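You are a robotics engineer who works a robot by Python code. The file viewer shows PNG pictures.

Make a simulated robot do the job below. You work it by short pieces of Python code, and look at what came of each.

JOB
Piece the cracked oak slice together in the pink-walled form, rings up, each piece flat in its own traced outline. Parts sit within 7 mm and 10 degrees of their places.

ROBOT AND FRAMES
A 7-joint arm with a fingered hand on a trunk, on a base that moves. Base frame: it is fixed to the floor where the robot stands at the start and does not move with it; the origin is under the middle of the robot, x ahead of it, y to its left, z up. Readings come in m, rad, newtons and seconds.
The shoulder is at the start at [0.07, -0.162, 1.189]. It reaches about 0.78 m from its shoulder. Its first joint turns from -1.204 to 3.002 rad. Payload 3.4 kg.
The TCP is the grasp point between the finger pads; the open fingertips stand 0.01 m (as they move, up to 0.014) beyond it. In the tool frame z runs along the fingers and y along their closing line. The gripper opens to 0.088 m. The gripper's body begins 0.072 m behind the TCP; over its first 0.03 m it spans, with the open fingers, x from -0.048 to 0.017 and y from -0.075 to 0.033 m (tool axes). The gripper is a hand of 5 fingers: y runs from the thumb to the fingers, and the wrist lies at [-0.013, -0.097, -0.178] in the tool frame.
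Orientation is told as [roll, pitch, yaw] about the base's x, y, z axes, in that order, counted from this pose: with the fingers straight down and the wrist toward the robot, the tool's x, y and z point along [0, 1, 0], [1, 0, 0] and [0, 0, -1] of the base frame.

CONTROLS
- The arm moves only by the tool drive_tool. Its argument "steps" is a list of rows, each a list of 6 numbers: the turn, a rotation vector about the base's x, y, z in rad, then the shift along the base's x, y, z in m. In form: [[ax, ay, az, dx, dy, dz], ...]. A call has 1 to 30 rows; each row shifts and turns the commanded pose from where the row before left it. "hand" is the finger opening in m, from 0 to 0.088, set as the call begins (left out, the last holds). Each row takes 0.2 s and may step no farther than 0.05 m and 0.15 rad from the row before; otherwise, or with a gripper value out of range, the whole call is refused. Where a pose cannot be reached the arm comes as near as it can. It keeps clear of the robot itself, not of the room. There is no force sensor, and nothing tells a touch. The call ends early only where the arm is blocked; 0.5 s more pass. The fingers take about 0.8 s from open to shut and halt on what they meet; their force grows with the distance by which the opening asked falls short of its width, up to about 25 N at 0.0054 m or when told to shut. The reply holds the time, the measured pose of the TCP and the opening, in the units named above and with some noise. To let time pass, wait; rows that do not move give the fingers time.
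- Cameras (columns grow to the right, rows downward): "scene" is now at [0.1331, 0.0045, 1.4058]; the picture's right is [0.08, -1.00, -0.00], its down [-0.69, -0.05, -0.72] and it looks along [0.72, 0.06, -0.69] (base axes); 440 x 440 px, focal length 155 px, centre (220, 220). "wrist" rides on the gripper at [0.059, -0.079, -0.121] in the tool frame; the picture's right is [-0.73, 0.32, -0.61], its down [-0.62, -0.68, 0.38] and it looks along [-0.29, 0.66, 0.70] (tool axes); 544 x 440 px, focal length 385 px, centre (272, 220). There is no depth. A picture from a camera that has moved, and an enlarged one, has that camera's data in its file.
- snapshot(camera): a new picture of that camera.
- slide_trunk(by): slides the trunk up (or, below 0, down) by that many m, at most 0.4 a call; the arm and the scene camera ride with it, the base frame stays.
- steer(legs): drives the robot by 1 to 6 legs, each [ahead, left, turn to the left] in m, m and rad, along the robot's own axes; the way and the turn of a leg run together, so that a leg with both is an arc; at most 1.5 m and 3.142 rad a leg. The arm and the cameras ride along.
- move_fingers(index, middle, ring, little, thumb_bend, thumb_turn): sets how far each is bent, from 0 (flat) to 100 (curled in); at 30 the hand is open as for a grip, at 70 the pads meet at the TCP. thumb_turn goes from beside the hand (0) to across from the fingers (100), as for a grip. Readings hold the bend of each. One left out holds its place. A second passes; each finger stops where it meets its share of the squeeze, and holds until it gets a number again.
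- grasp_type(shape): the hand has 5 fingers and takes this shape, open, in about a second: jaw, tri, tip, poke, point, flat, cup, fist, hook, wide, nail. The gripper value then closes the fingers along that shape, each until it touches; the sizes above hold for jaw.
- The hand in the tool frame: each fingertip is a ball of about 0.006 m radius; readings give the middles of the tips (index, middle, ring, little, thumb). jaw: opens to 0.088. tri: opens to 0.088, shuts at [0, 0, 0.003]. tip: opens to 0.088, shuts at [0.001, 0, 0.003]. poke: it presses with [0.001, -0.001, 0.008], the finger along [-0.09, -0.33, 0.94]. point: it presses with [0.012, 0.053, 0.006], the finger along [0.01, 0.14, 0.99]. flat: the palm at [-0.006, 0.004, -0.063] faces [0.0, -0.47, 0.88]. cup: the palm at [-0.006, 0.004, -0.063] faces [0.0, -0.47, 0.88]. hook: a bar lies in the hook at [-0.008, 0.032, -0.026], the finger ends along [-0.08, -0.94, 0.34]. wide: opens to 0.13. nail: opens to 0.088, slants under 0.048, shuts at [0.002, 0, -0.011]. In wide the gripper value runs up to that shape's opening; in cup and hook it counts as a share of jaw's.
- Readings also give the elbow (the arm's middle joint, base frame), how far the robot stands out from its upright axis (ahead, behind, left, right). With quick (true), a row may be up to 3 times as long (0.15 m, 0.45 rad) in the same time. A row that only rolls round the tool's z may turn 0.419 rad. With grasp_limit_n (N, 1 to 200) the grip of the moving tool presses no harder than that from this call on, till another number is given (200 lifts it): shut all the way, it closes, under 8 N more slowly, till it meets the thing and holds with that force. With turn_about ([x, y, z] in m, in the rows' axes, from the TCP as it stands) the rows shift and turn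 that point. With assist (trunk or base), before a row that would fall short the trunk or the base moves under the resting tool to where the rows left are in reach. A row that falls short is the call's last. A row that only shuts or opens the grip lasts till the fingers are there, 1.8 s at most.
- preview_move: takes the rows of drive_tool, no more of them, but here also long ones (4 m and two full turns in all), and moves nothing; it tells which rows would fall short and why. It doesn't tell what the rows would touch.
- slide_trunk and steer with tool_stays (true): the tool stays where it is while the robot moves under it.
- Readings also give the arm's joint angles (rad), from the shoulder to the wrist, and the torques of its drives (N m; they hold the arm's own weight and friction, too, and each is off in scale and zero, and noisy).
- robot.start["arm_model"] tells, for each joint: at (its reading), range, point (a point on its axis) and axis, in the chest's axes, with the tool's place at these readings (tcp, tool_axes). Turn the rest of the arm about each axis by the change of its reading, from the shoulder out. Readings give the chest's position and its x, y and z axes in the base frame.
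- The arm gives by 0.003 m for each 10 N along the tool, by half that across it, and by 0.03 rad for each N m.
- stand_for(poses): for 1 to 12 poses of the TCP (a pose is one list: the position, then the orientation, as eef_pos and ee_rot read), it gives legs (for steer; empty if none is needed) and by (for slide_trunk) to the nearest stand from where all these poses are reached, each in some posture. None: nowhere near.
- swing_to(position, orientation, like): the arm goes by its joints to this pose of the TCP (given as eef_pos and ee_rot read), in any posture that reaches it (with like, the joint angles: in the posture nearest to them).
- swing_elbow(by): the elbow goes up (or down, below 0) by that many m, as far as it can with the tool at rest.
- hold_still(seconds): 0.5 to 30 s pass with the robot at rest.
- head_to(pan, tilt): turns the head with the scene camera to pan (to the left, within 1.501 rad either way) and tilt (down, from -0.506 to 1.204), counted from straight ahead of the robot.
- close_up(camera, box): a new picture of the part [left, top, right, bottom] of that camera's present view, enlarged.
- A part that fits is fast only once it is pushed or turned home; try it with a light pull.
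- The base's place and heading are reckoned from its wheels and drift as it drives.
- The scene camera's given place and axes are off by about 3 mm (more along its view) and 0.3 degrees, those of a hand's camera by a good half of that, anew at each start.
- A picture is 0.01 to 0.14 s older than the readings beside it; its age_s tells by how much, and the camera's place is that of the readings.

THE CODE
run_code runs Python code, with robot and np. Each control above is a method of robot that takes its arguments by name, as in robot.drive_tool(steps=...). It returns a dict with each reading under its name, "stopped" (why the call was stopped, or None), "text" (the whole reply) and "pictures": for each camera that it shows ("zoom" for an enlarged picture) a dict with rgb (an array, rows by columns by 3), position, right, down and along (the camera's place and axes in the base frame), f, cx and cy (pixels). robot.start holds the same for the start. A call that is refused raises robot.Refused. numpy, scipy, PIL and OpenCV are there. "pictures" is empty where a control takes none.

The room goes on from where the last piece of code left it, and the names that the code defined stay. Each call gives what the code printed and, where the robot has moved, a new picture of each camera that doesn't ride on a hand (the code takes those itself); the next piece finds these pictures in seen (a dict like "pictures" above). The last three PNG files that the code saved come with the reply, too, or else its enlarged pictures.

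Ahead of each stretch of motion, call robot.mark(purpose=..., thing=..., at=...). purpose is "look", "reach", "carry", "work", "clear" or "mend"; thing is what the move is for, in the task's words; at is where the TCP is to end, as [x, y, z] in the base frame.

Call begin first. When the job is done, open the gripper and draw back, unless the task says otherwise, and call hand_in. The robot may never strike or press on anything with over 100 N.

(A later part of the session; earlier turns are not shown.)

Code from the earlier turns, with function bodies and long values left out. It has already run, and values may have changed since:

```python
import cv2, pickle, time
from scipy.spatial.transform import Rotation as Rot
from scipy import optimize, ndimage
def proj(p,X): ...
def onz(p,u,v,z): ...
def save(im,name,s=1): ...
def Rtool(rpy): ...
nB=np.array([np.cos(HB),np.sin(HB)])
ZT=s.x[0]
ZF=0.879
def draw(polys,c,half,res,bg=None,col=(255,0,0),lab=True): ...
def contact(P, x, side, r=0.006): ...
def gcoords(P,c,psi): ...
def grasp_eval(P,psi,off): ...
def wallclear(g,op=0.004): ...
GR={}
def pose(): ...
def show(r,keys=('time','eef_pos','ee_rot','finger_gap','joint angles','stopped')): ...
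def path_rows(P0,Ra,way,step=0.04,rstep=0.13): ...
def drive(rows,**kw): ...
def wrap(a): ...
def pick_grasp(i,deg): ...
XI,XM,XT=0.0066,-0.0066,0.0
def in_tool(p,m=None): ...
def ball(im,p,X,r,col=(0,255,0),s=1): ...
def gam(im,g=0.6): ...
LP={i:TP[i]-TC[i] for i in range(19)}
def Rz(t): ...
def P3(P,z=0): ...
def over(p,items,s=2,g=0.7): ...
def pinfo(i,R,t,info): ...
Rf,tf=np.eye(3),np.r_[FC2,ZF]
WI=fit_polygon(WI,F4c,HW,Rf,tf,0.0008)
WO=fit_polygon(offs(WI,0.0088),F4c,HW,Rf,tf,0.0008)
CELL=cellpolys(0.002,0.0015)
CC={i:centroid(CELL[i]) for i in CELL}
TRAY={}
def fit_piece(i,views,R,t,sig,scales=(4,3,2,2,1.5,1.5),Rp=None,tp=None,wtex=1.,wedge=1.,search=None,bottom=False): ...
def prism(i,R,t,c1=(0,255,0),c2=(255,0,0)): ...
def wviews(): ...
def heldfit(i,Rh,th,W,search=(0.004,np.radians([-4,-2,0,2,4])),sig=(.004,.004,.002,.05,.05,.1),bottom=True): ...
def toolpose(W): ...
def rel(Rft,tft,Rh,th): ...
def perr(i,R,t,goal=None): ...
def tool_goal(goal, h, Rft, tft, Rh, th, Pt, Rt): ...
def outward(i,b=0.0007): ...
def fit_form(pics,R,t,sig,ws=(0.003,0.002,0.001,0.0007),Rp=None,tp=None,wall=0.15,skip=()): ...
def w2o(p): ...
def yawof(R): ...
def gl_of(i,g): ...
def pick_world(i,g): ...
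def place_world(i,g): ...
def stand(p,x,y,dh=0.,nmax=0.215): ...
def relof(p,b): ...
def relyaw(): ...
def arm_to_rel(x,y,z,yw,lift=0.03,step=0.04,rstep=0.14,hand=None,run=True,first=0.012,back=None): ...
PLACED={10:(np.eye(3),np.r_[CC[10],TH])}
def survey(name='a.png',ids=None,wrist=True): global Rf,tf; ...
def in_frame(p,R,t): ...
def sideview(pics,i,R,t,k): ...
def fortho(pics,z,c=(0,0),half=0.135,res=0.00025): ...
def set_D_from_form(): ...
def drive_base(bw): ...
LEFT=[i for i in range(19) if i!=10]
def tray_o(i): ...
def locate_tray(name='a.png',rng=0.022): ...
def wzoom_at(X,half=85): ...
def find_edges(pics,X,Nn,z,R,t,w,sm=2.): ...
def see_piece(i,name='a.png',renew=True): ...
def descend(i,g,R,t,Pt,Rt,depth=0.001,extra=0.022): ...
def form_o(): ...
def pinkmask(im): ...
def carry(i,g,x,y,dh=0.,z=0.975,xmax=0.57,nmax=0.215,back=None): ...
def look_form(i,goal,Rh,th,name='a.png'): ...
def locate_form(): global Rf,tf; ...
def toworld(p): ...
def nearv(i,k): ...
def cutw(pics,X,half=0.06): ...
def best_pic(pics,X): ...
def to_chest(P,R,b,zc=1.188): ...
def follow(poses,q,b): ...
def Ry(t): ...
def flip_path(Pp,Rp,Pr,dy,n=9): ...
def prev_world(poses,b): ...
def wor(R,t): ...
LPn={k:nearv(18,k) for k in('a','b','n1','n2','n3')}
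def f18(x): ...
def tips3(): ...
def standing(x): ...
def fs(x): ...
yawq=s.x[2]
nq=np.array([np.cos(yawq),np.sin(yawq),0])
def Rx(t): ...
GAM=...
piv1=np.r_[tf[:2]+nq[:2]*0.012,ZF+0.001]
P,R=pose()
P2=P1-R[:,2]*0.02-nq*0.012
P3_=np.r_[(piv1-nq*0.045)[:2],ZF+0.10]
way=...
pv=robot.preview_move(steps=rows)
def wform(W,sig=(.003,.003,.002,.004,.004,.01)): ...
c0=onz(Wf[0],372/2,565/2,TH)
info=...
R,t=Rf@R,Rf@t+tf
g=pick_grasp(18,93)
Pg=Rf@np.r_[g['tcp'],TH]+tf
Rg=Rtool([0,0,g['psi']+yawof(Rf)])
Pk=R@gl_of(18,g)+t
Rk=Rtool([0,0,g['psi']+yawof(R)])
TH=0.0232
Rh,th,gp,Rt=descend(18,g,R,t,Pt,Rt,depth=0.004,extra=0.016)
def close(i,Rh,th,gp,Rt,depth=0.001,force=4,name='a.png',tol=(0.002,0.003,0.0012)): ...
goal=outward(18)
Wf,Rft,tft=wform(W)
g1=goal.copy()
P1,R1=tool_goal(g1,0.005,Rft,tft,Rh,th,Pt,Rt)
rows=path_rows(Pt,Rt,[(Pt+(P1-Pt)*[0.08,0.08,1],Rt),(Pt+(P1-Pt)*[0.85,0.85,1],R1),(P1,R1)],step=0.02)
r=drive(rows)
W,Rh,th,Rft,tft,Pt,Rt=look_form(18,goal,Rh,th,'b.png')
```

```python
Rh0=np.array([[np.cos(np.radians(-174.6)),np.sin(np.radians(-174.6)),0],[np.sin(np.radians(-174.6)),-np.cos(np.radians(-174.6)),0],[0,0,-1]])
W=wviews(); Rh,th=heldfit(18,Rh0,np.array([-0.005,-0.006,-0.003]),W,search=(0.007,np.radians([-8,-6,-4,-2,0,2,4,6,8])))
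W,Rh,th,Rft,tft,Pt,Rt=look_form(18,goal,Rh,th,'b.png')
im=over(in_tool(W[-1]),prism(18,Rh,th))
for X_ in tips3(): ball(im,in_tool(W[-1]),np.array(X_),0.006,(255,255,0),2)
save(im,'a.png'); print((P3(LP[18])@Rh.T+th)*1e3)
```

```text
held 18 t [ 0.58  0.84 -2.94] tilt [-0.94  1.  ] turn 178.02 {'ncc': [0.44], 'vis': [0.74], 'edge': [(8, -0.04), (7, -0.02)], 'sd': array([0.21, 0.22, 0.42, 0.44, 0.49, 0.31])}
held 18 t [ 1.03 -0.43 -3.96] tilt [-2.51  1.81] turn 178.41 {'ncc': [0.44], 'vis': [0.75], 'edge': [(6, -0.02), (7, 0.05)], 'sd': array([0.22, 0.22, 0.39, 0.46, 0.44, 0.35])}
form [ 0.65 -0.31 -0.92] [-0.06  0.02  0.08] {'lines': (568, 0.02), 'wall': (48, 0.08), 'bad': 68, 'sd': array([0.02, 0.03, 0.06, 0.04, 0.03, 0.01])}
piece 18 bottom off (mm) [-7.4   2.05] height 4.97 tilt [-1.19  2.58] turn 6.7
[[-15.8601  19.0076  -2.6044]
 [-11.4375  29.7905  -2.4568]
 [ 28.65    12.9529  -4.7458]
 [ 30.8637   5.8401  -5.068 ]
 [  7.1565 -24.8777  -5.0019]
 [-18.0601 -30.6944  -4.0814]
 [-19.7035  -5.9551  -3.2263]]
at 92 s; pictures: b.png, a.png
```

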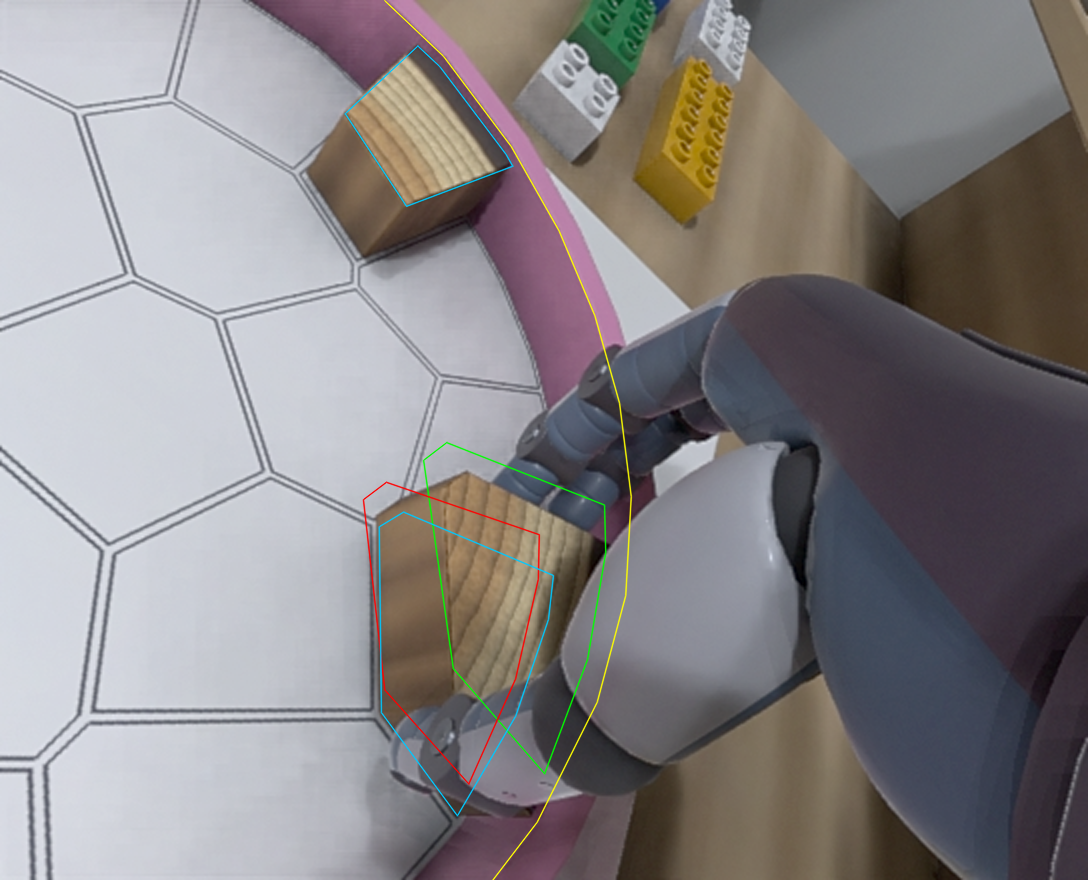

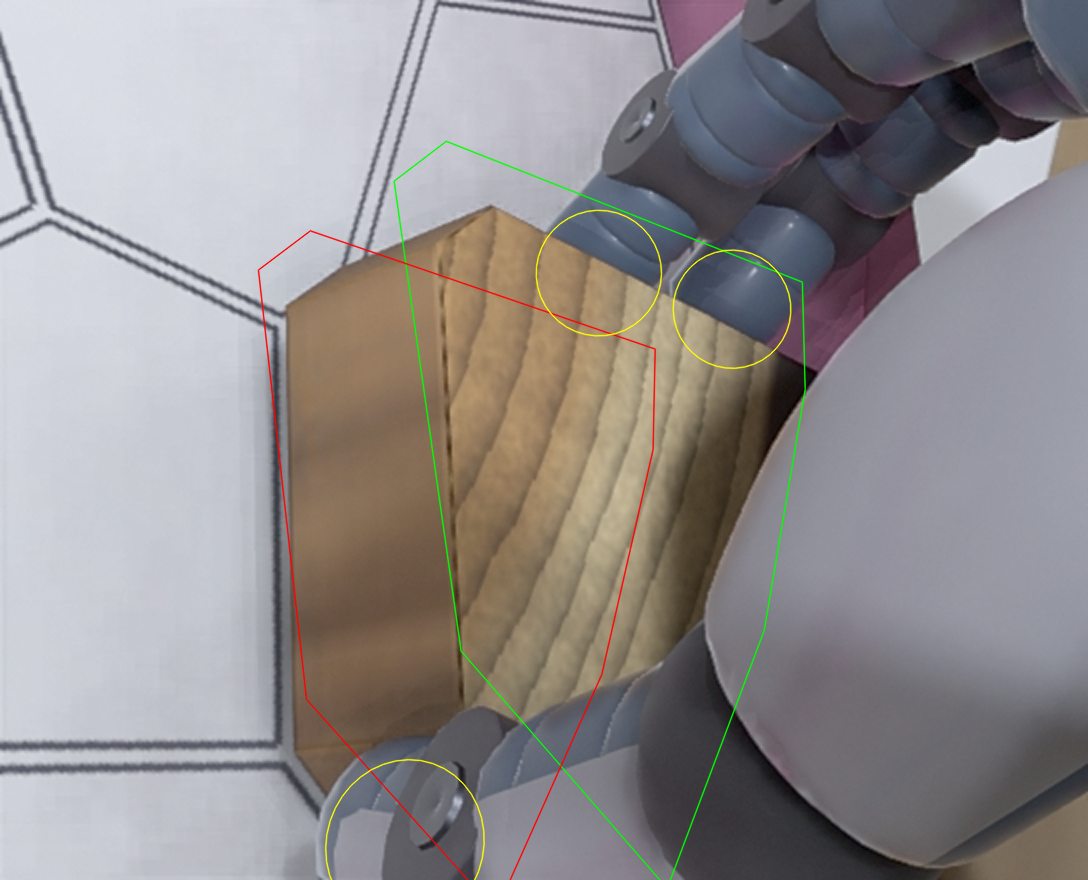

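```python
def pnp(p,obs_,R,t,s_=2):
    X=np.array([o[0] for o in obs_]); uv=np.array([o[1] for o in obs_])/s_
    s=optimize.least_squares(lambda x:(proj(p,X@(R@Rot.from_rotvec(x[:3]).as_matrix()).T+t+x[3:])-uv).ravel(),np.zeros(6),x_scale=[1,1,1,.03,.03,.03]); print(np.round(s.fun,1))
    return R@Rot.from_rotvec(s.x[:3]).as_matrix(),t+s.x[3:]
ob=[(np.r_[LPn['n1'],0],(494,206)),(np.r_[LPn['n2'],0],(440,241)),(np.r_[LPn['n3'],0],(464,738)),(np.r_[LPn['n2'],-TH],(287,305)),(np.r_[LPn['n3'],-TH],(296,752))]
Rh,th=pnp(in_tool(W[-1]),ob,Rh0,np.array([-0.003,-0.006,-0.003]))
Rh,th=heldfit(18,Rh,th,W,sig=(.004,.004,.004,.1,.1,.1)); Rp_,tp_=rel(Rft,tft,Rh,th); perr(18,Rp_,tp_,goal)
print(((P3(LP[18],-TH)@Rp_.T+tp_)*1e3).round(1)); print([round(cv2.pointPolygonTest((WI*1000).astype(np.float32),tuple(map(float,q[:2]*1000)),True),1) for q in np.vstack([P3(LP[18]),P3(LP[18],-TH)])@Rp_.T+tp_])
save(over(in_tool(W[-1]),prism(18,Rh,th)),'a.png')
```

```text
[ 0.4 -1.1 -0.1  1.2 -0.1 -0.3 -0.   0.1 -0.1  0.2]
held 18 t [-4.04 -5.5  -2.52] tilt [-8.33  0.7 ] turn -178.03 {'ncc': [0.97], 'vis': [0.77], 'edge': [(54, -0.06), (3, -0.01)], 'sd': array([0.11, 0.14, 0.17, 0.16, 0.13, 0.11])}
piece 18 bottom off (mm) [-4.28 -2.29] height 3.7 tilt [-0.42  8.36] turn 3.2
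[[ 98.   21.4   1. ]
 [ 93.4  32.    1.5]
 [ 54.2  14.1   7.6]
 [ 52.2   6.9   8. ]
 [ 76.5 -23.1   4.9]
 [101.6 -28.3   1.3]
 [102.6  -3.5   0.7]]
[3.1, 3.9, 46.9, 50.4, 25.6, 0.1, 1.6, 6.5, 7.1, 50.2, 53.8, 28.9, 3.4, 4.9]
at 92 s; pictures: a.png
```

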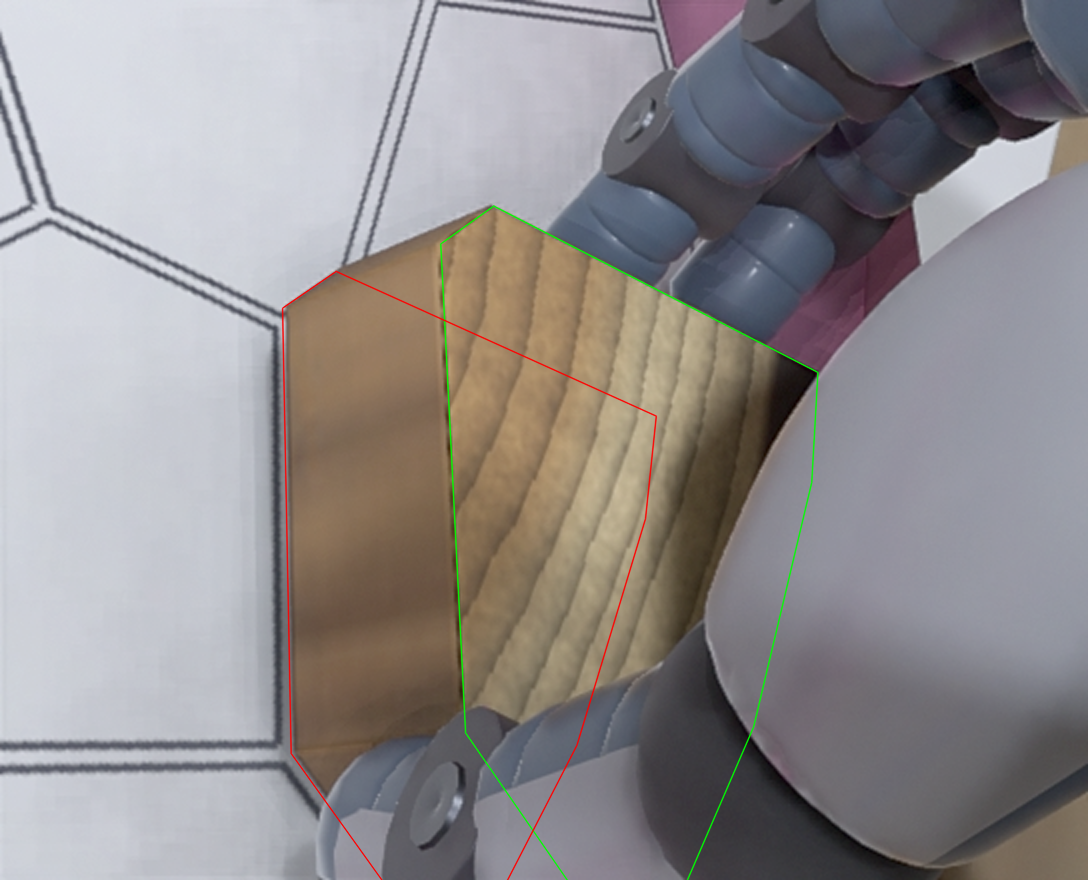

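```python
g1=goal.copy(); g1[0]-=0.0005
P1,R1=tool_goal(g1,0.0002,Rft,tft,Rh,th,Pt,Rt); Pm=(Pt+P1)/2+Rf@[-0.001,0,0.001]; Rm=Rot.from_matrix([Rt,R1]).mean().as_matrix()
rows=path_rows(Pt,Rt,[(Pm,Rm),(P1,R1)],rstep=0.06); print(np.array(rows).sum(0),robot.preview_move(steps=rows)['text'][:30])
r=drive(rows); show(r); print(tips3())
W,Rh,th,Rft,tft,Pt,Rt=look_form(18,goal,Rh,th,'b.png')
```

```text
[ 0.015  -0.1455 -0.0561  0.0011  0.0022 -0.0038] every row is in reach
fingerti
{'time': 93.0, 'eef_pos': [0.7423, 0.5654, 0.8993], 'ee_rot': [-0.149, -0.013, 1.638], 'finger_gap': 0.0449, 'joint angles': [1.229, 0.297, -1.216, 0.88, 1.382, -0.908, -0.599], 'stopped': None}
[[0.0073, 0.0178, 0.0022], [-0.0082, 0.026, 0.0034], [0.0004, -0.0365, 0.0021]]
held 18 t [-5.1  -4.95 -2.6 ] tilt [-8.35  1.01] turn -179.5 {'ncc': [0.95], 'vis': [0.77], 'edge': [(56, -0.02), (25, 0.02)], 'sd': array([0.07, 0.08, 0.1 , 0.14, 0.12, 0.12])}
form [ 0.47 -0.07 -0.42] [ 0.01 -0.1   0.07] {'lines': (545, 0.03), 'wall': (43, 0.07), 'bad': 74, 'sd': array([0.02, 0.03, 0.05, 0.04, 0.03, 0.02])}
piece 18 bottom off (mm) [0.11 1.63] height 0.23 tilt [-0.31 -0.07] turn 1.9
at 93 s; pictures: scene, b.png
```

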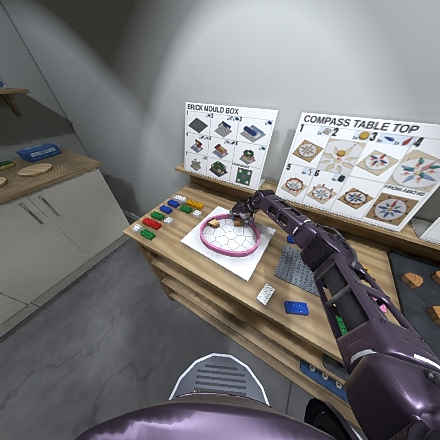

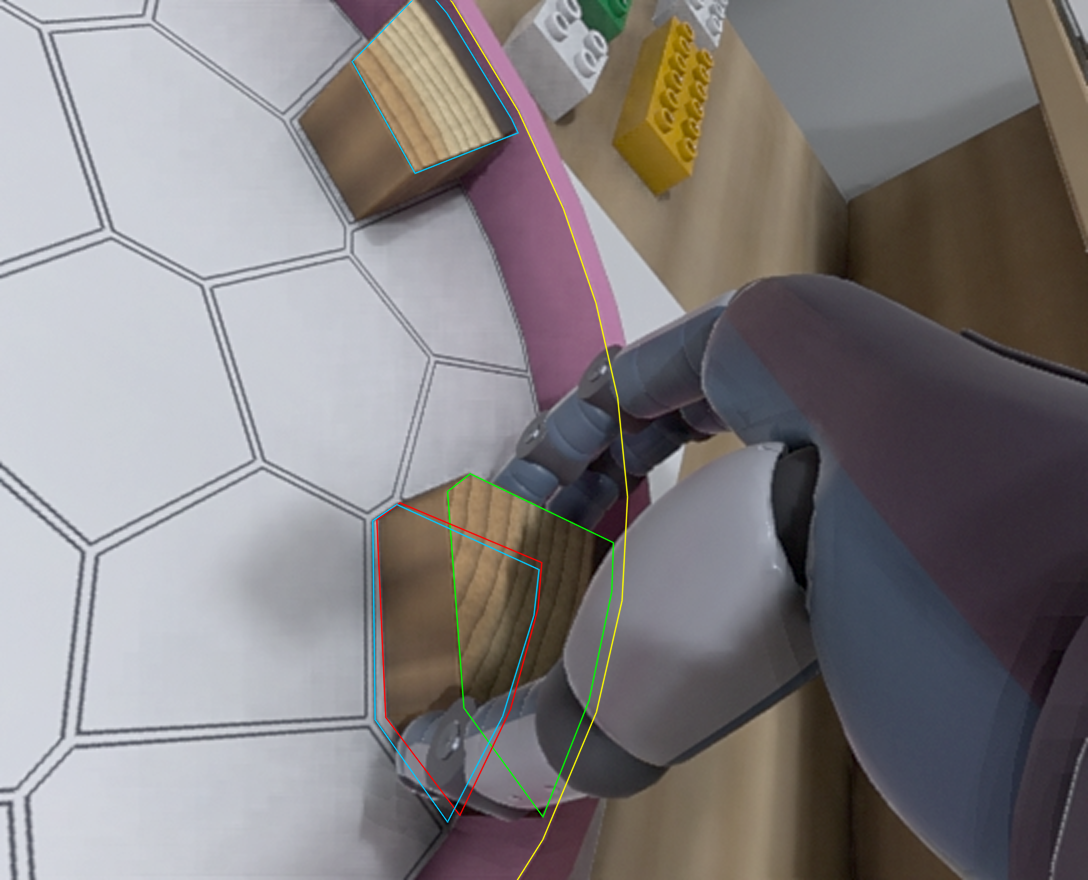

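```python
Rp_,tp_=rel(Rft,tft,Rh,th)
def slide_rows(i,goal,Rp_,tp_,Rft,tft,Rt,dz=0.,dyaw=None):
    a=goal[2]-yawof(Rp_) if dyaw is None else dyaw; bot=tp_-TH*Rp_[:,2]; tcpf=-Rft.T@tft
    new=np.r_[goal[:2],bot[2]]+Rz(a)@(tcpf-bot); d=Rf@(new-tcpf)
    return [0,0,float(a),float(d[0]),float(d[1]),float(dz)]
r=drive([slide_rows(18,goal,Rp_,tp_,Rft,tft,Rt)]); print(tips3())
W,Rh,th,Rft,tft,Pt,Rt=look_form(18,goal,Rh,th,'b.png'); Rp_,tp_=rel(Rft,tft,Rh,th)
if np.linalg.norm(tp_[:2]-goal[:2])<0.0009 and abs(yawof(Rp_))<np.radians(1.2):
    robot.mark(purpose='clear',thing='oak piece 18',at=[*map(float,Pt+[0,0,0.05])])
    r=drive([[0]*6,[0]*6],hand=0.064); print(tips3())
    W,Rh,th,Rft,tft,Pt,Rt=look_form(18,goal,Rh,th,'b.png')
```

```text
[[0.0073, 0.0178, 0.0022], [-0.0082, 0.026, 0.0034], [-0.0009, -0.0358, 0.0015]]
held 18 t [-5.36 -4.88 -2.68] tilt [-8.36  0.96] turn 179.92 {'ncc': [0.96], 'vis': [0.77], 'edge': [(54, -0.01), (29, 0.02)], 'sd': array([0.07, 0.08, 0.11, 0.15, 0.12, 0.12])}
form [ 0.27  0.16 -0.79] [ 0.05  0.01 -0.  ] {'lines': (545, 0.03), 'wall': (49, 0.09), 'bad': 66, 'sd': array([0.02, 0.03, 0.05, 0.04, 0.03, 0.02])}
piece 18 bottom off (mm) [ 0.59 -0.56] height 0.25 tilt [-0.29 -0.02] turn 0.42
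[[0.007, 0.0381, 0.0042], [-0.007, 0.0386, 0.0032], [0.0002, -0.0383, 0.0032]]
held 18 t [-6.97 -3.93 -2.5 ] tilt [-8.64  0.89] turn -179.56 {'ncc': [0.96], 'vis': [0.72], 'edge': [(51, -0.02), (29, -0.01)], 'sd': array([0.08, 0.08, 0.11, 0.15, 0.12, 0.12])}
form [ 1.26 -0.04  0.76] [-0.    0.01  0.07] {'lines': (553, 0.03), 'wall': (42, 0.07), 'bad': 68, 'sd': array([0.02, 0.03, 0.05, 0.04, 0.03, 0.02])}
piece 18 bottom off (mm) [ 0.49 -0.72] height 0.51 tilt [-0.14  0.22] turn 0.2
at 95 s; pictures: scene, b.png
```

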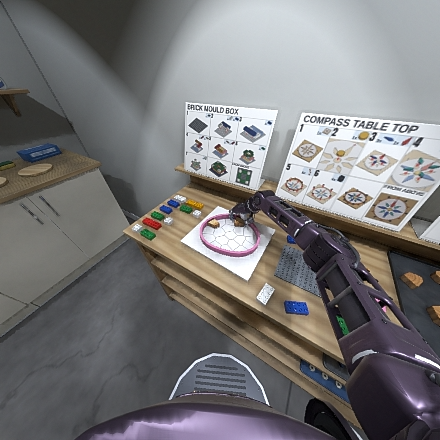

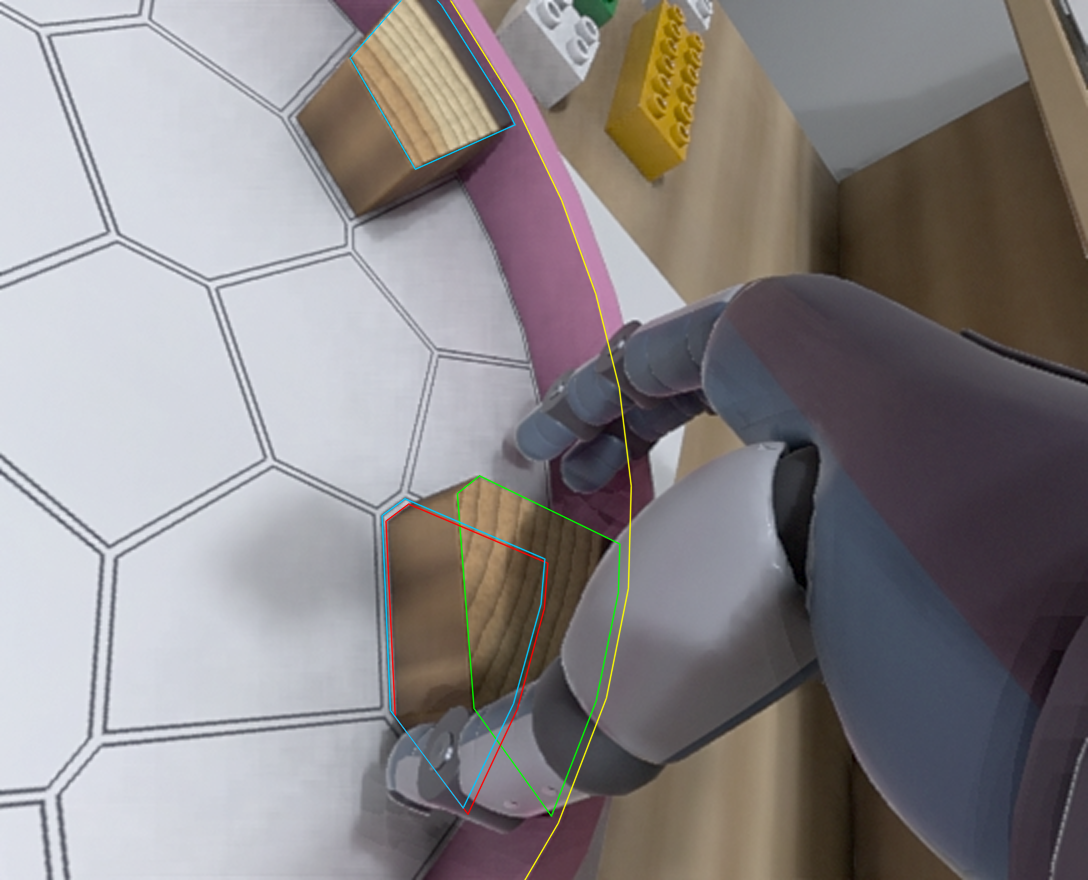

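```python
PLACED[18]=(Rz(np.radians(0.2)),np.r_[goal[:2]+[0.0005,-0.0007],TH])
def grasp_eval2(i,psi,off):
    P=CELL[i]; g=grasp_eval(P,psi,off)
    if g is None: return None
    G=gcoords(P,CC[i],psi)[0]-[off,0]
    def wedge(dx):
        cs=[contact(G,XI+dx,1),contact(G,XM+dx,1),contact(G,XT+dx,-1)]
        if any(k is None for k in cs): return 90
        a=[np.degrees(np.arctan2(k[1][0],abs(k[1][1]))) for k in cs]; return abs((a[0]+a[1])/2+a[2])/2+0.25*abs(a[0]-a[1])*(a[0]<a[1]+99)*0
    w0=wedge(0); m=[]
    for sg in(1,-1):
        d=0
        while d<0.0121 and wedge(sg*d)<13: d+=0.001
        m.append(d-0.001)
    g.update(wedge=w0,margin=min(m),wall=wallclear(g)); return g
GR2={}
for i in LEFT:
    L=[]
    for psi in np.radians(np.arange(-180,180,2)):
        best=None
        for off in np.arange(-0.010,0.0101,0.001):
            g=grasp_eval(CELL[i],psi,off)
            if g is None or np.abs(g['ang']).max()>22: continue
            g=grasp_eval2(i,psi,off)
            g['cost']=g['wedge']+0.15*np.abs(g['ang']).max()+0.7*abs(off)*1e3+1.3*max(0,7-g['margin']*1e3)
            if best is None or g['cost']<best['cost']: best=g
        if best: L.append(best)
    GR2[i]=L; out=[]
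    for g in sorted(L,key=lambda g:g['cost']):
        if all(abs(wrap(g['psi']-h['psi']))>0.4 for h in out): out.append(g)
    print(i,'cell n %.3f'%(place_world(i,out[0])[0]@nB),'tray n %.3f'%(TRAY[i][1][:2]@nB))
    for g in out[:5]:
        if g['cost']<24: print('   place %4d pick %4d cost %4.1f wedge %4.1f margin %2d off %3d w %2d wall %3d'%(round(np.degrees(g['psi'])),np.degrees(pick_world(i,g)[1]),g['cost'],g['wedge'],g['margin']*1e3,round(g['off']*1e3),g['w']*1e3,g['wall']*1e3),g['ang'])
```

```text
e   36 pick    5 cost  7.0 wedge  0.3 margin  2 off   0 w 51 wall  30 [0. 0. 1.]
   place  -62 pick  -92 cost 12.0 wedge  0.4 margin  2 off  -3 w 46 wall  33 [ -7. -20.  14.]
1 cell n 0.686 tray n 0.946
   place  -30 pick  112 cost  3.8 wedge  1.3 margin 11 off   0 w 50 wall -15 [17. -2. -5.]
   place  170 pick  -47 cost  5.9 wedge  1.6 margin  9 off   3 w 50 wall -15 [  3. -15.   3.]
   place   36 pick  178 cost  7.9 wedge  0.1 margin  2 off   1 w 58 wall -13 [-4. -4.  4.]
   place  -98 pick   44 cost  8.6 wedge  0.1 margin  2 off  -2 w 64 wall -12 [-4. -4.  3.]
   place  140 pick  -77 cost  9.0 wedge  0.3 margin  2 off   0 w 53 wall -15 [ 15.   7. -10.]
2 cell n 0.707 tray n 0.972
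   place  168 pick  172 cost  2.7 wedge  2.2 margin 12 off   0 w 37 wall  16 [-3. -3. -2.]
   place  -12 pick   -7 cost  2.7 wedge  2.2 margin 12 off   0 w 37 wall  20 [2. 2. 3.]
   place -108 pick -103 cost  8.7 wedge  0.3 margin  2 off   1 w 50 wall  15 [ 8.  8. -8.]
   place   44 pick   48 cost  9.6 wedge  0.2 margin  2 off   4 w 56 wall   4 [ 1.  1. -1.]
   place  108 pick  112 cost 11.2 wedge  0.3 margin  2 off  -6 w 50 wall  33 [-1. -1.  1.]
3 cell n 0.801 tray n 0.943
   place  178 pick -133 cost  8.3 wedge  0.2 margin  2 off   0 w 53 wall -11 [-10. -10.  11.]
   place   44 pick   92 cost  9.7 wedge  0.6 margin  2 off  -1 w 49 wall -15 [ 12.  12. -13.]
   place -108 pick  -59 cost 10.9 wedge  2.2 margin  8 off  -9 w 46 wall -15 [ 13. -16.   6.]
   place  -56 pick   -7 cost 12.4 wedge  0.8 margin  1 off   3 w 54 wall -10 [ 10.  10. -11.]
   place   88 pick  136 cost 13.3 wedge  9.3 margin 10 off   1 w 45 wall -15 [-22. -22.   3.]
4 cell n 0.699 tray n 0.891
   place -142 pick   69 cost  8.3 wedge  3.4 margin  5 off   1 w 45 wall -15 [11. 11. -4.]
   place  -18 pick -166 cost  9.8 wedge  0.3 margin  2 off   1 w 61 wall -13 [ 14.  14. -15.]
   place   72 pick  -76 cost 10.5 wedge  0.6 margin  7 off -10 w 43 wall -15 [  8. -19.   6.]
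   place  -92 pick  119 cost 12.8 wedge  7.4 margin 12 off   3 w 44 wall -15 [-22. -22.   8.]
   place  132 pick  -16 cost 13.9 wedge  0.8 margin  2 off   7 w 70 wall -13 [-9. -9. 11.]
5 cell n 0.814 tray n 0.849
   place -140 pick  130 cost  9.3 wedge  0.9 margin  2 off   1 w 67 wall -12 [ 6.  6. -8.]
   place   -8 pick  -97 cost 11.4 wedge  1.0 margin  2 off  -1 w 56 wall -15 [ -9. -21.  13.]
   place  116 pick   26 cost 12.7 wedge  6.6 margin  7 off   4 w 49 wall -15 [  9.   9. -22.]
   place   76 pick  -13 cost 13.0 wedge  0.6 margin  2 off  -8 w 68 wall -10 [-1. -1.  2.]
   place  -64 pick -153 cost 13.4 wedge  6.6 margin 10 off  -5 w 49 wall -15 [22. 22. -9.]
6 cell n 0.748 tray n 0.836
   place -132 pick  162 cost  3.2 wedge  0.6 margin  7 off   0 w 44 wall  59 [17. -3. -8.]
   place  148 pick   82 cost  3.8 wedge  0.7 margin 11 off   0 w 47 wall  64 [ 21.   9. -13.]
   place  -16 pick  -81 cost  4.3 wedge  3.6 margin 12 off   0 w 44 wall  62 [-3. -3. -5.]
   place  172 pick  106 cost  5.2 wedge  3.6 margin  9 off   0 w 44 wall  60 [-3. -3. 11.]
   place   34 pick  -31 cost  5.5 wedge  0.8 margin  7 off  -2 w 47 wall  59 [ 22.   2. -11.]
7 cell n 0.734 tray n 0.842
   place  176 pick  -66 cost  0.2 wedge  0.2 margin 12 off   0 w 32 wall   7 [-0. -0. -0.]
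   place   -4 pick  113 cost  0.2 wedge  0.2 margin 12 off   0 w 32 wall   5 [0. 0. 0.]
   place  -80 pick   37 cost  3.0 wedge  0.9 margin  8 off   0 w 49 wall -15 [  6. -14.   2.]
   place  102 pick -140 cost  3.7 wedge  0.3 margin  7 off  -4 w 50 wall -15 [-4. -4.  4.]
   place   78 pick -164 cost  8.8 wedge  5.8 margin 10 off   0 w 50 wall -15 [20. 20. -8.]
8 cell n 0.738 tray n 0.778
   place  -68 pick  163 cost  0.5 wedge  0.4 margin  7 off   0 w 48 wall  31 [ 1.  1. -0.]
   place  112 pick  -16 cost  0.5 wedge  0.4 margin  8 off   0 w 48 wall  29 [ 0.  0. -1.]
   place  164 pick   35 cost  2.4 wedge  0.9 margin 12 off   0 w 52 wall  31 [  3. -10.   5.]
   place  -16 pick -144 cost  4.9 wedge  4.2 margin  8 off   0 w 52 wall  34 [-5. -5. -3.]
   place -104 pick  127 cost  5.0 wedge  0.0 margin  8 off   3 w 49 wall  30 [ 12. -19.   3.]
9 cell n 0.674 tray n 0.758
   place -156 pick  165 cost  9.6 wedge  0.3 margin  2 off  -3 w 42 wall -15 [ 0. -5.  2.]
   place  106 pick   67 cost  9.7 wedge  7.2 margin  7 off   0 w 52 wall   4 [  3.   3. -17.]
   place  -34 pick  -72 cost 10.5 wedge  0.3 margin  2 off  -1 w 48 wall -13 [ 19.  19. -20.]
   place  -76 pick -114 cost 11.0 wedge  2.0 margin  5 off  -5 w 54 wall  -9 [19. -2. -5.]
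   place   68 pick   29 cost 15.0 wedge  0.2 margin  2 off  -8 w 55 wall -15 [-18. -18.  17.]
11 cell n 0.666 tray n 0.760
   place -178 pick  162 cost  5.1 wedge  4.3 margin 12 off   0 w 35 wall -15 [4. 4. 5.]
   place    2 pick  -17 cost  5.1 wedge  4.3 margin 12 off   0 w 35 wall -15 [-5. -5. -4.]
   place   70 pick   50 cost  8.0 wedge  0.3 margin  2 off   0 w 52 wall -11 [ 8.  8. -8.]
   place  -22 pick  -41 cost  8.6 wedge  1.1 margin 11 off   6 w 40 wall -15 [ 19.  19. -22.]
   place  -66 pick  -85 cost 11.1 wedge  0.4 margin  2 off  -5 w 53 wall -10 [-5. -5.  5.]
12 cell n 0.769 tray n 0.700
   place  -64 pick   -6 cost  1.8 wedge  0.8 margin  7 off   0 w 47 wall -15 [ 7.  7. -6.]
   place  118 pick  175 cost  2.8 wedge  0.2 margin  7 off  -2 w 47 wall -15 [ 8.  4. -5.]
   place -180 pick -122 cost  8.5 wedge  0.0 margin  2 off   2 w 47 wall -13 [-4. -4.  4.]
   place   54 pick  111 cost  8.8 wedge  0.8 margin  2 off   0 w 54 wall -11 [-8. -8. 10.]
   place  -88 pick  -30 cost 13.3 wedge  1.3 margin  2 off  -4 w 54 wall -15 [ 17.  14. -18.]
13 cell n 0.704 tray n 0.684
   place -114 pick   11 cost  2.5 wedge  0.1 margin 12 off   0 w 48 wall  23 [ -2. -16.   9.]
   place  112 pick -122 cost  2.9 wedge  0.9 margin  7 off   0 w 55 wall  31 [  6. -13.   5.]
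   place    6 pick  131 cost  3.3 wedge  0.8 margin 11 off   0 w 46 wall  19 [  3. -17.   9.]
   place  -60 pick   65 cost  3.9 wedge  1.3 margin  8 off   1 w 56 wall  33 [  4. -13.   2.]
   place   54 pick  179 cost  4.0 wedge  3.4 margin 11 off   0 w 46 wall  23 [3. 3. 4.]
14 cell n 0.783 tray n 0.661
   place  150 pick   92 cost  5.5 wedge  1.3 margin  5 off   0 w 53 wall  33 [  9.   9. -11.]
   place  -78 pick -135 cost  8.1 wedge  5.3 margin  9 off   0 w 51 wall  31 [  6. -19.  17.]
   place -122 pick -179 cost  8.2 wedge  1.1 margin  2 off   0 w 49 wall  18 [-2. -2.  4.]
   place   18 pick  -39 cost  8.8 wedge  0.8 margin  2 off   2 w 50 wall  23 [0. 0. 1.]
   place   88 pick   30 cost  9.4 wedge  2.3 margin  3 off  -2 w 51 wall  23 [-3. -3. -2.]
15 cell n 0.723 tray n 0.683
   place  -68 pick -156 cost  0.7 wedge  0.6 margin 10 off   0 w 46 wall -15 [ 0.  0. -1.]
   place  120 pick   31 cost  1.8 wedge  0.6 margin 12 off   0 w 46 wall -15 [-7. -7.  8.]
   place   96 pick    7 cost  5.7 wedge  3.1 margin  9 off   0 w 47 wall -15 [ 17.   3. -16.]
   place -128 pick  143 cost  9.9 wedge  0.4 margin  2 off   0 w 50 wall -11 [-20. -20.  19.]
   place  -10 pick  -98 cost 11.5 wedge  0.2 margin  2 off   3 w 50 wall -12 [ 17.  17. -18.]
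16 cell n 0.825 tray n 0.590
   place -172 pick  138 cost  5.1 wedge  1.1 margin  8 off   3 w 43 wall -15 [ 10.  10. -13.]
   place   14 pick  -35 cost  7.3 wedge  4.3 margin 12 off   0 w 41 wall -15 [20.  7. -4.]
   place  112 pick   62 cost  9.0 wedge  1.5 margin  9 off  -6 w 47 wall -11 [ 22. -18.   1.]
   place -148 pick  162 cost  9.6 wedge  7.5 margin 12 off   0 w 40 wall -15 [-14. -14.  -2.]
   place  -84 pick -133 cost  9.6 wedge  0.2 margin  2 off   1 w 51 wall -10 [ 15.  15. -15.]
17 cell n 0.788 tray n 0.604
   place   36 pick   83 cost  0.1 wedge  0.1 margin  9 off   0 w 48 wall  22 [ 0.  0. -0.]
   place -140 pick  -92 cost  0.7 wedge  0.1 margin  7 off   0 w 48 wall  27 [-4. -4.  4.]
   place  114 pick  161 cost  5.5 wedge  3.0 margin 12 off   0 w 44 wall  30 [ 17.  -6. -11.]
   place  -56 pick   -8 cost  8.6 wedge  2.8 margin  3 off   0 w 45 wall  24 [1. 1. 4.]
   place  170 pick -142 cost  9.9 wedge  0.6 margin  2 off  -2 w 50 wall  11 [-9. -9.  7.]
at 95 s; pictures: none, as the robot has not moved
```

```python
def G(i,deg,off=0.):
    g=grasp_eval2(i,np.radians(deg),off*1e-3); return g
def gprint(i,g): print('%2d place %4d pick %4d wedge %4.1f margin %2d off %3d w %2d skew %4.1f wall %3d'%(i,round(np.degrees(g['psi'])),np.degrees(pick_world(i,g)[1]),g['wedge'],g['margin']*1e3,round(g['off']*1e3),g['w']*1e3,g['skew']*1e3,g['wall']*1e3),g['ang'])
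for g in sorted([g for g in GR[0] if g['cost']<24],key=lambda g:g['cost'])[:12]: gprint(0,G(0,np.degrees(g['psi']),g['off']*1e3))
CH={7:(176,0),9:(114,0),11:(2,0),12:(-62,0),15:(117,0),16:(24,0),5:(135,0),3:(-105,0),4:(-138,3),1:(166,0),2:(-12,0),6:(-15,0),8:(112,0),13:(-6,0),14:(152,1),17:(36,0)}
def gplot(CH,name):
    im=draw(CELL,[0,0],0.14,0.00022,None,(150,150,150)); im=draw({0:WI,1:WO},[0,0],0.14,0.00022,im,(255,100,200),False); rs=np.random.RandomState(1)
    for i,(a,o) in CH.items():
        g=G(i,a,o); gprint(i,g); col=tuple(int(v) for v in rs.randint(0,200,3)); px=lambda p:(int((0.14-p[1])/0.00022),int((0.14-p[0])/0.00022))
        for k,p in enumerate(g['tips']): cv2.circle(im,px(p),27,col,3 if k==2 else 1,cv2.LINE_AA)
        cv2.line(im,px(g['tips'][2]),px(g['tips'][:2].mean(0)),col,1,cv2.LINE_AA); cv2.circle(im,px(CC[i]),4,col,-1)
    save(im,name)
gplot(CH,'a.png')
```

```text
0 place  174 pick  143 wedge  3.5 margin  5 off   1 w 48 skew  1.0 wall  36 [-4. -4. -3.]
 0 place  171 pick  140 wedge  3.5 margin  5 off   1 w 48 skew  0.3 wall  35 [-1. -1. -6.]
 0 place  -87 pick -117 wedge  5.4 margin 12 off   1 w 39 skew -1.1 wall  34 [5. 5. 6.]
 0 place   93 pick   62 wedge  5.4 margin 11 off   1 w 40 skew  1.4 wall  35 [-6. -6. -5.]
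 0 place   90 pick   59 wedge  5.4 margin 10 off   1 w 40 skew  0.7 wall  35 [-3. -3. -8.]
 0 place   39 pick    8 wedge  2.9 margin  4 off  -2 w 51 skew  0.7 wall  30 [-3. -3. -3.]
 0 place  -90 pick -120 wedge  5.4 margin 11 off   1 w 39 skew -1.8 wall  34 [8. 8. 3.]
 0 place  177 pick  146 wedge  3.5 margin  4 off   1 w 48 skew  1.7 wall  37 [-7. -7.  0.]
 0 place   36 pick    5 wedge  2.9 margin  5 off  -3 w 51 skew -0.0 wall  30 [ 0.  0. -6.]
 0 place  -84 pick -114 wedge  5.4 margin 12 off   1 w 40 skew -0.4 wall  34 [2. 2. 9.]
 0 place  168 pick  137 wedge  3.5 margin  5 off   0 w 48 skew -0.4 wall  34 [ 2.  2. -9.]
 0 place   96 pick   65 wedge  5.4 margin 11 off   1 w 40 skew  2.1 wall  35 [-9. -9. -2.]
 7 place  176 pick  -66 wedge  0.2 margin 12 off   0 w 32 skew  0.0 wall   7 [-0. -0. -0.]
 9 place  114 pick   75 wedge  7.2 margin  3 off   0 w 51 skew  1.3 wall   0 [-5. -5. -9.]
11 place    2 pick  -17 wedge  4.3 margin 12 off   0 w 35 skew  1.1 wall -15 [-5. -5. -4.]
12 place  -62 pick   -4 wedge  0.8 margin  6 off   0 w 47 skew -1.3 wall -15 [ 5.  5. -4.]
15 place  117 pick   28 wedge  2.8 margin 12 off   0 w 46 skew  1.0 wall -15 [ -4. -17.   5.]
16 place   24 pick  -25 wedge  7.5 margin 12 off   0 w 40 skew -2.2 wall -15 [10. 10.  6.]
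 5 place  135 pick   45 wedge 13.1 margin -1 off   0 w 44 skew  2.3 wall -15 [-10. -10. -16.]
 3 place -105 pick  -56 wedge 10.0 margin  0 off   0 w 43 skew -2.3 wall -15 [10. 10. 10.]
 4 place -138 pick   73 wedge  3.4 margin  4 off   3 w 44 skew -1.5 wall -15 [7. 7. 0.]
 1 place  166 pick  -51 wedge  6.1 margin  8 off   0 w 49 skew  2.6 wall -15 [-11. -11.  -1.]
 2 place  -12 pick   -7 wedge  2.2 margin 12 off   0 w 37 skew -0.4 wall  20 [2. 2. 3.]
 6 place  -15 pick  -80 wedge  3.6 margin 12 off   0 w 44 skew  0.8 wall  62 [-4. -4. -4.]
 8 place  112 pick  -16 wedge  0.4 margin  8 off   0 w 48 skew -0.1 wall  29 [ 0.  0. -1.]
13 place   -6 pick  119 wedge  4.4 margin 12 off   0 w 45 skew  1.2 wall  21 [-5. -5. -3.]
14 place  152 pick   94 wedge  1.3 margin  5 off   1 w 53 skew -1.5 wall  33 [ 7.  7. -9.]
17 place   36 pick   83 wedge  0.1 margin  9 off   0 w 48 skew -0.0 wall  22 [ 0.  0. -0.]
at 95 s; pictures: a.png
```

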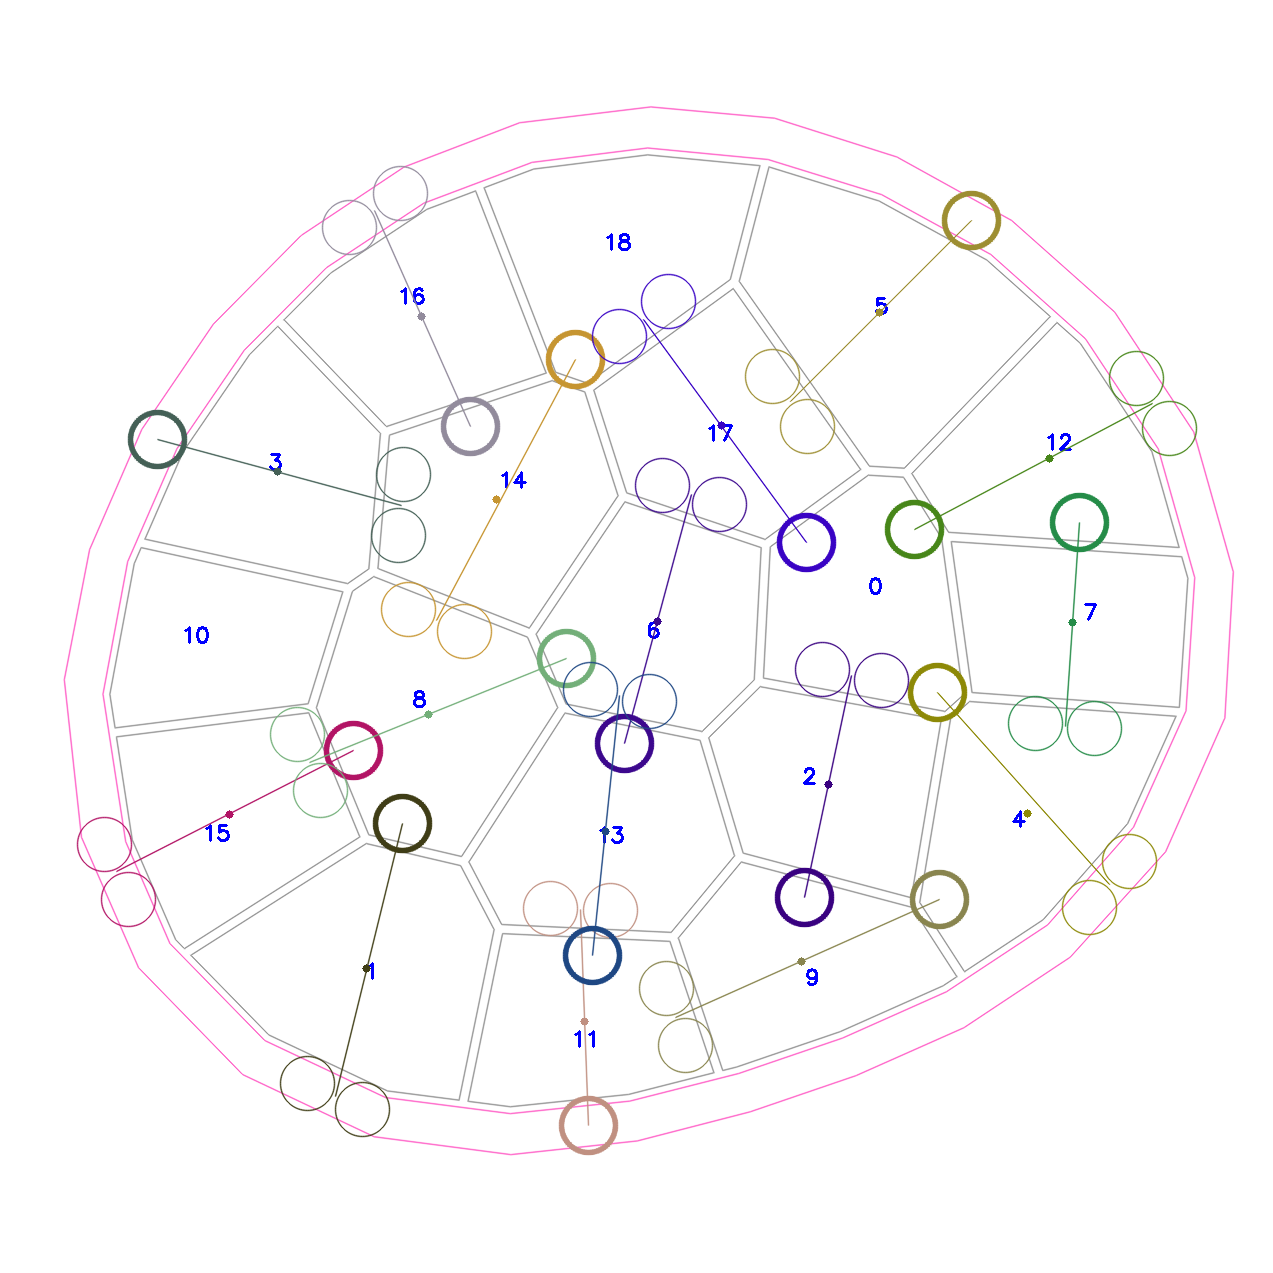

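```python
def go_next(i,g,x,y,dh=0.,nmax=0.215,z=None,hand=None,do_survey=True,back=None):
    pw,yw=pick_world(i,g); b=stand(pw,x,y,dh,nmax); ry=wrap(yw-b[2]); ry+=2*np.pi*(ry<np.radians(-140)); print('pick rel',np.round(relof(pw,b),3),round(np.degrees(ry)))
    robot.mark(purpose='reach',thing='oak piece %d'%i,at=[*map(float,w2o(pw)),float(ZT)])
    ph=pw-0.015*np.array([-np.sin(yw),np.cos(yw)]); ph=ph-max(0,ph@nB-0.79)*nB; rx,ry_=relof(ph,b)
    r=arm_to_rel(rx,ry_,ZT+0.10 if z is None else z,ry,lift=0.03,back=back); show(r)
    return b
g=G(9,108,-0.5); gprint(9,g)
b=go_next(9,g,0.54,-0.15); S=survey()
```

```text
9 place  108 pick   69 wedge  7.2 margin  6 off   0 w 51 skew -0.1 wall   4 [  1.   1. -15.]
pick rel [ 0.543 -0.15 ] 60
{'time': 97.3, 'eef_pos': [0.7282, 0.4085, 0.9867], 'ee_rot': [-0.001, 0.004, 1.676], 'finger_gap': 0.0643, 'joint angles': [1.234, 0.82, -1.1, 1.496, 1.602, -1.187, -0.471], 'stopped': None}
form [ 0.32 -0.09 -0.09] [-0.    0.    1.37] {'lines': (901, 0.07), 'wall': (469, 0.1), 'bad': 426, 'sd': array([0.04, 0.03, 0.06, 0.01, 0.01, 0.01])}
10 off [1.   1.46] turn 0.21 moved [0.1 0.3] [0.98] [0.96] [(58, -0.06)] 
18 off [ 1.72 -0.45] turn 0.27 moved [0.5 0.2] [0.97] [1.0] [(72, -0.03)]
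at 97 s; pictures: scene, a.png
```

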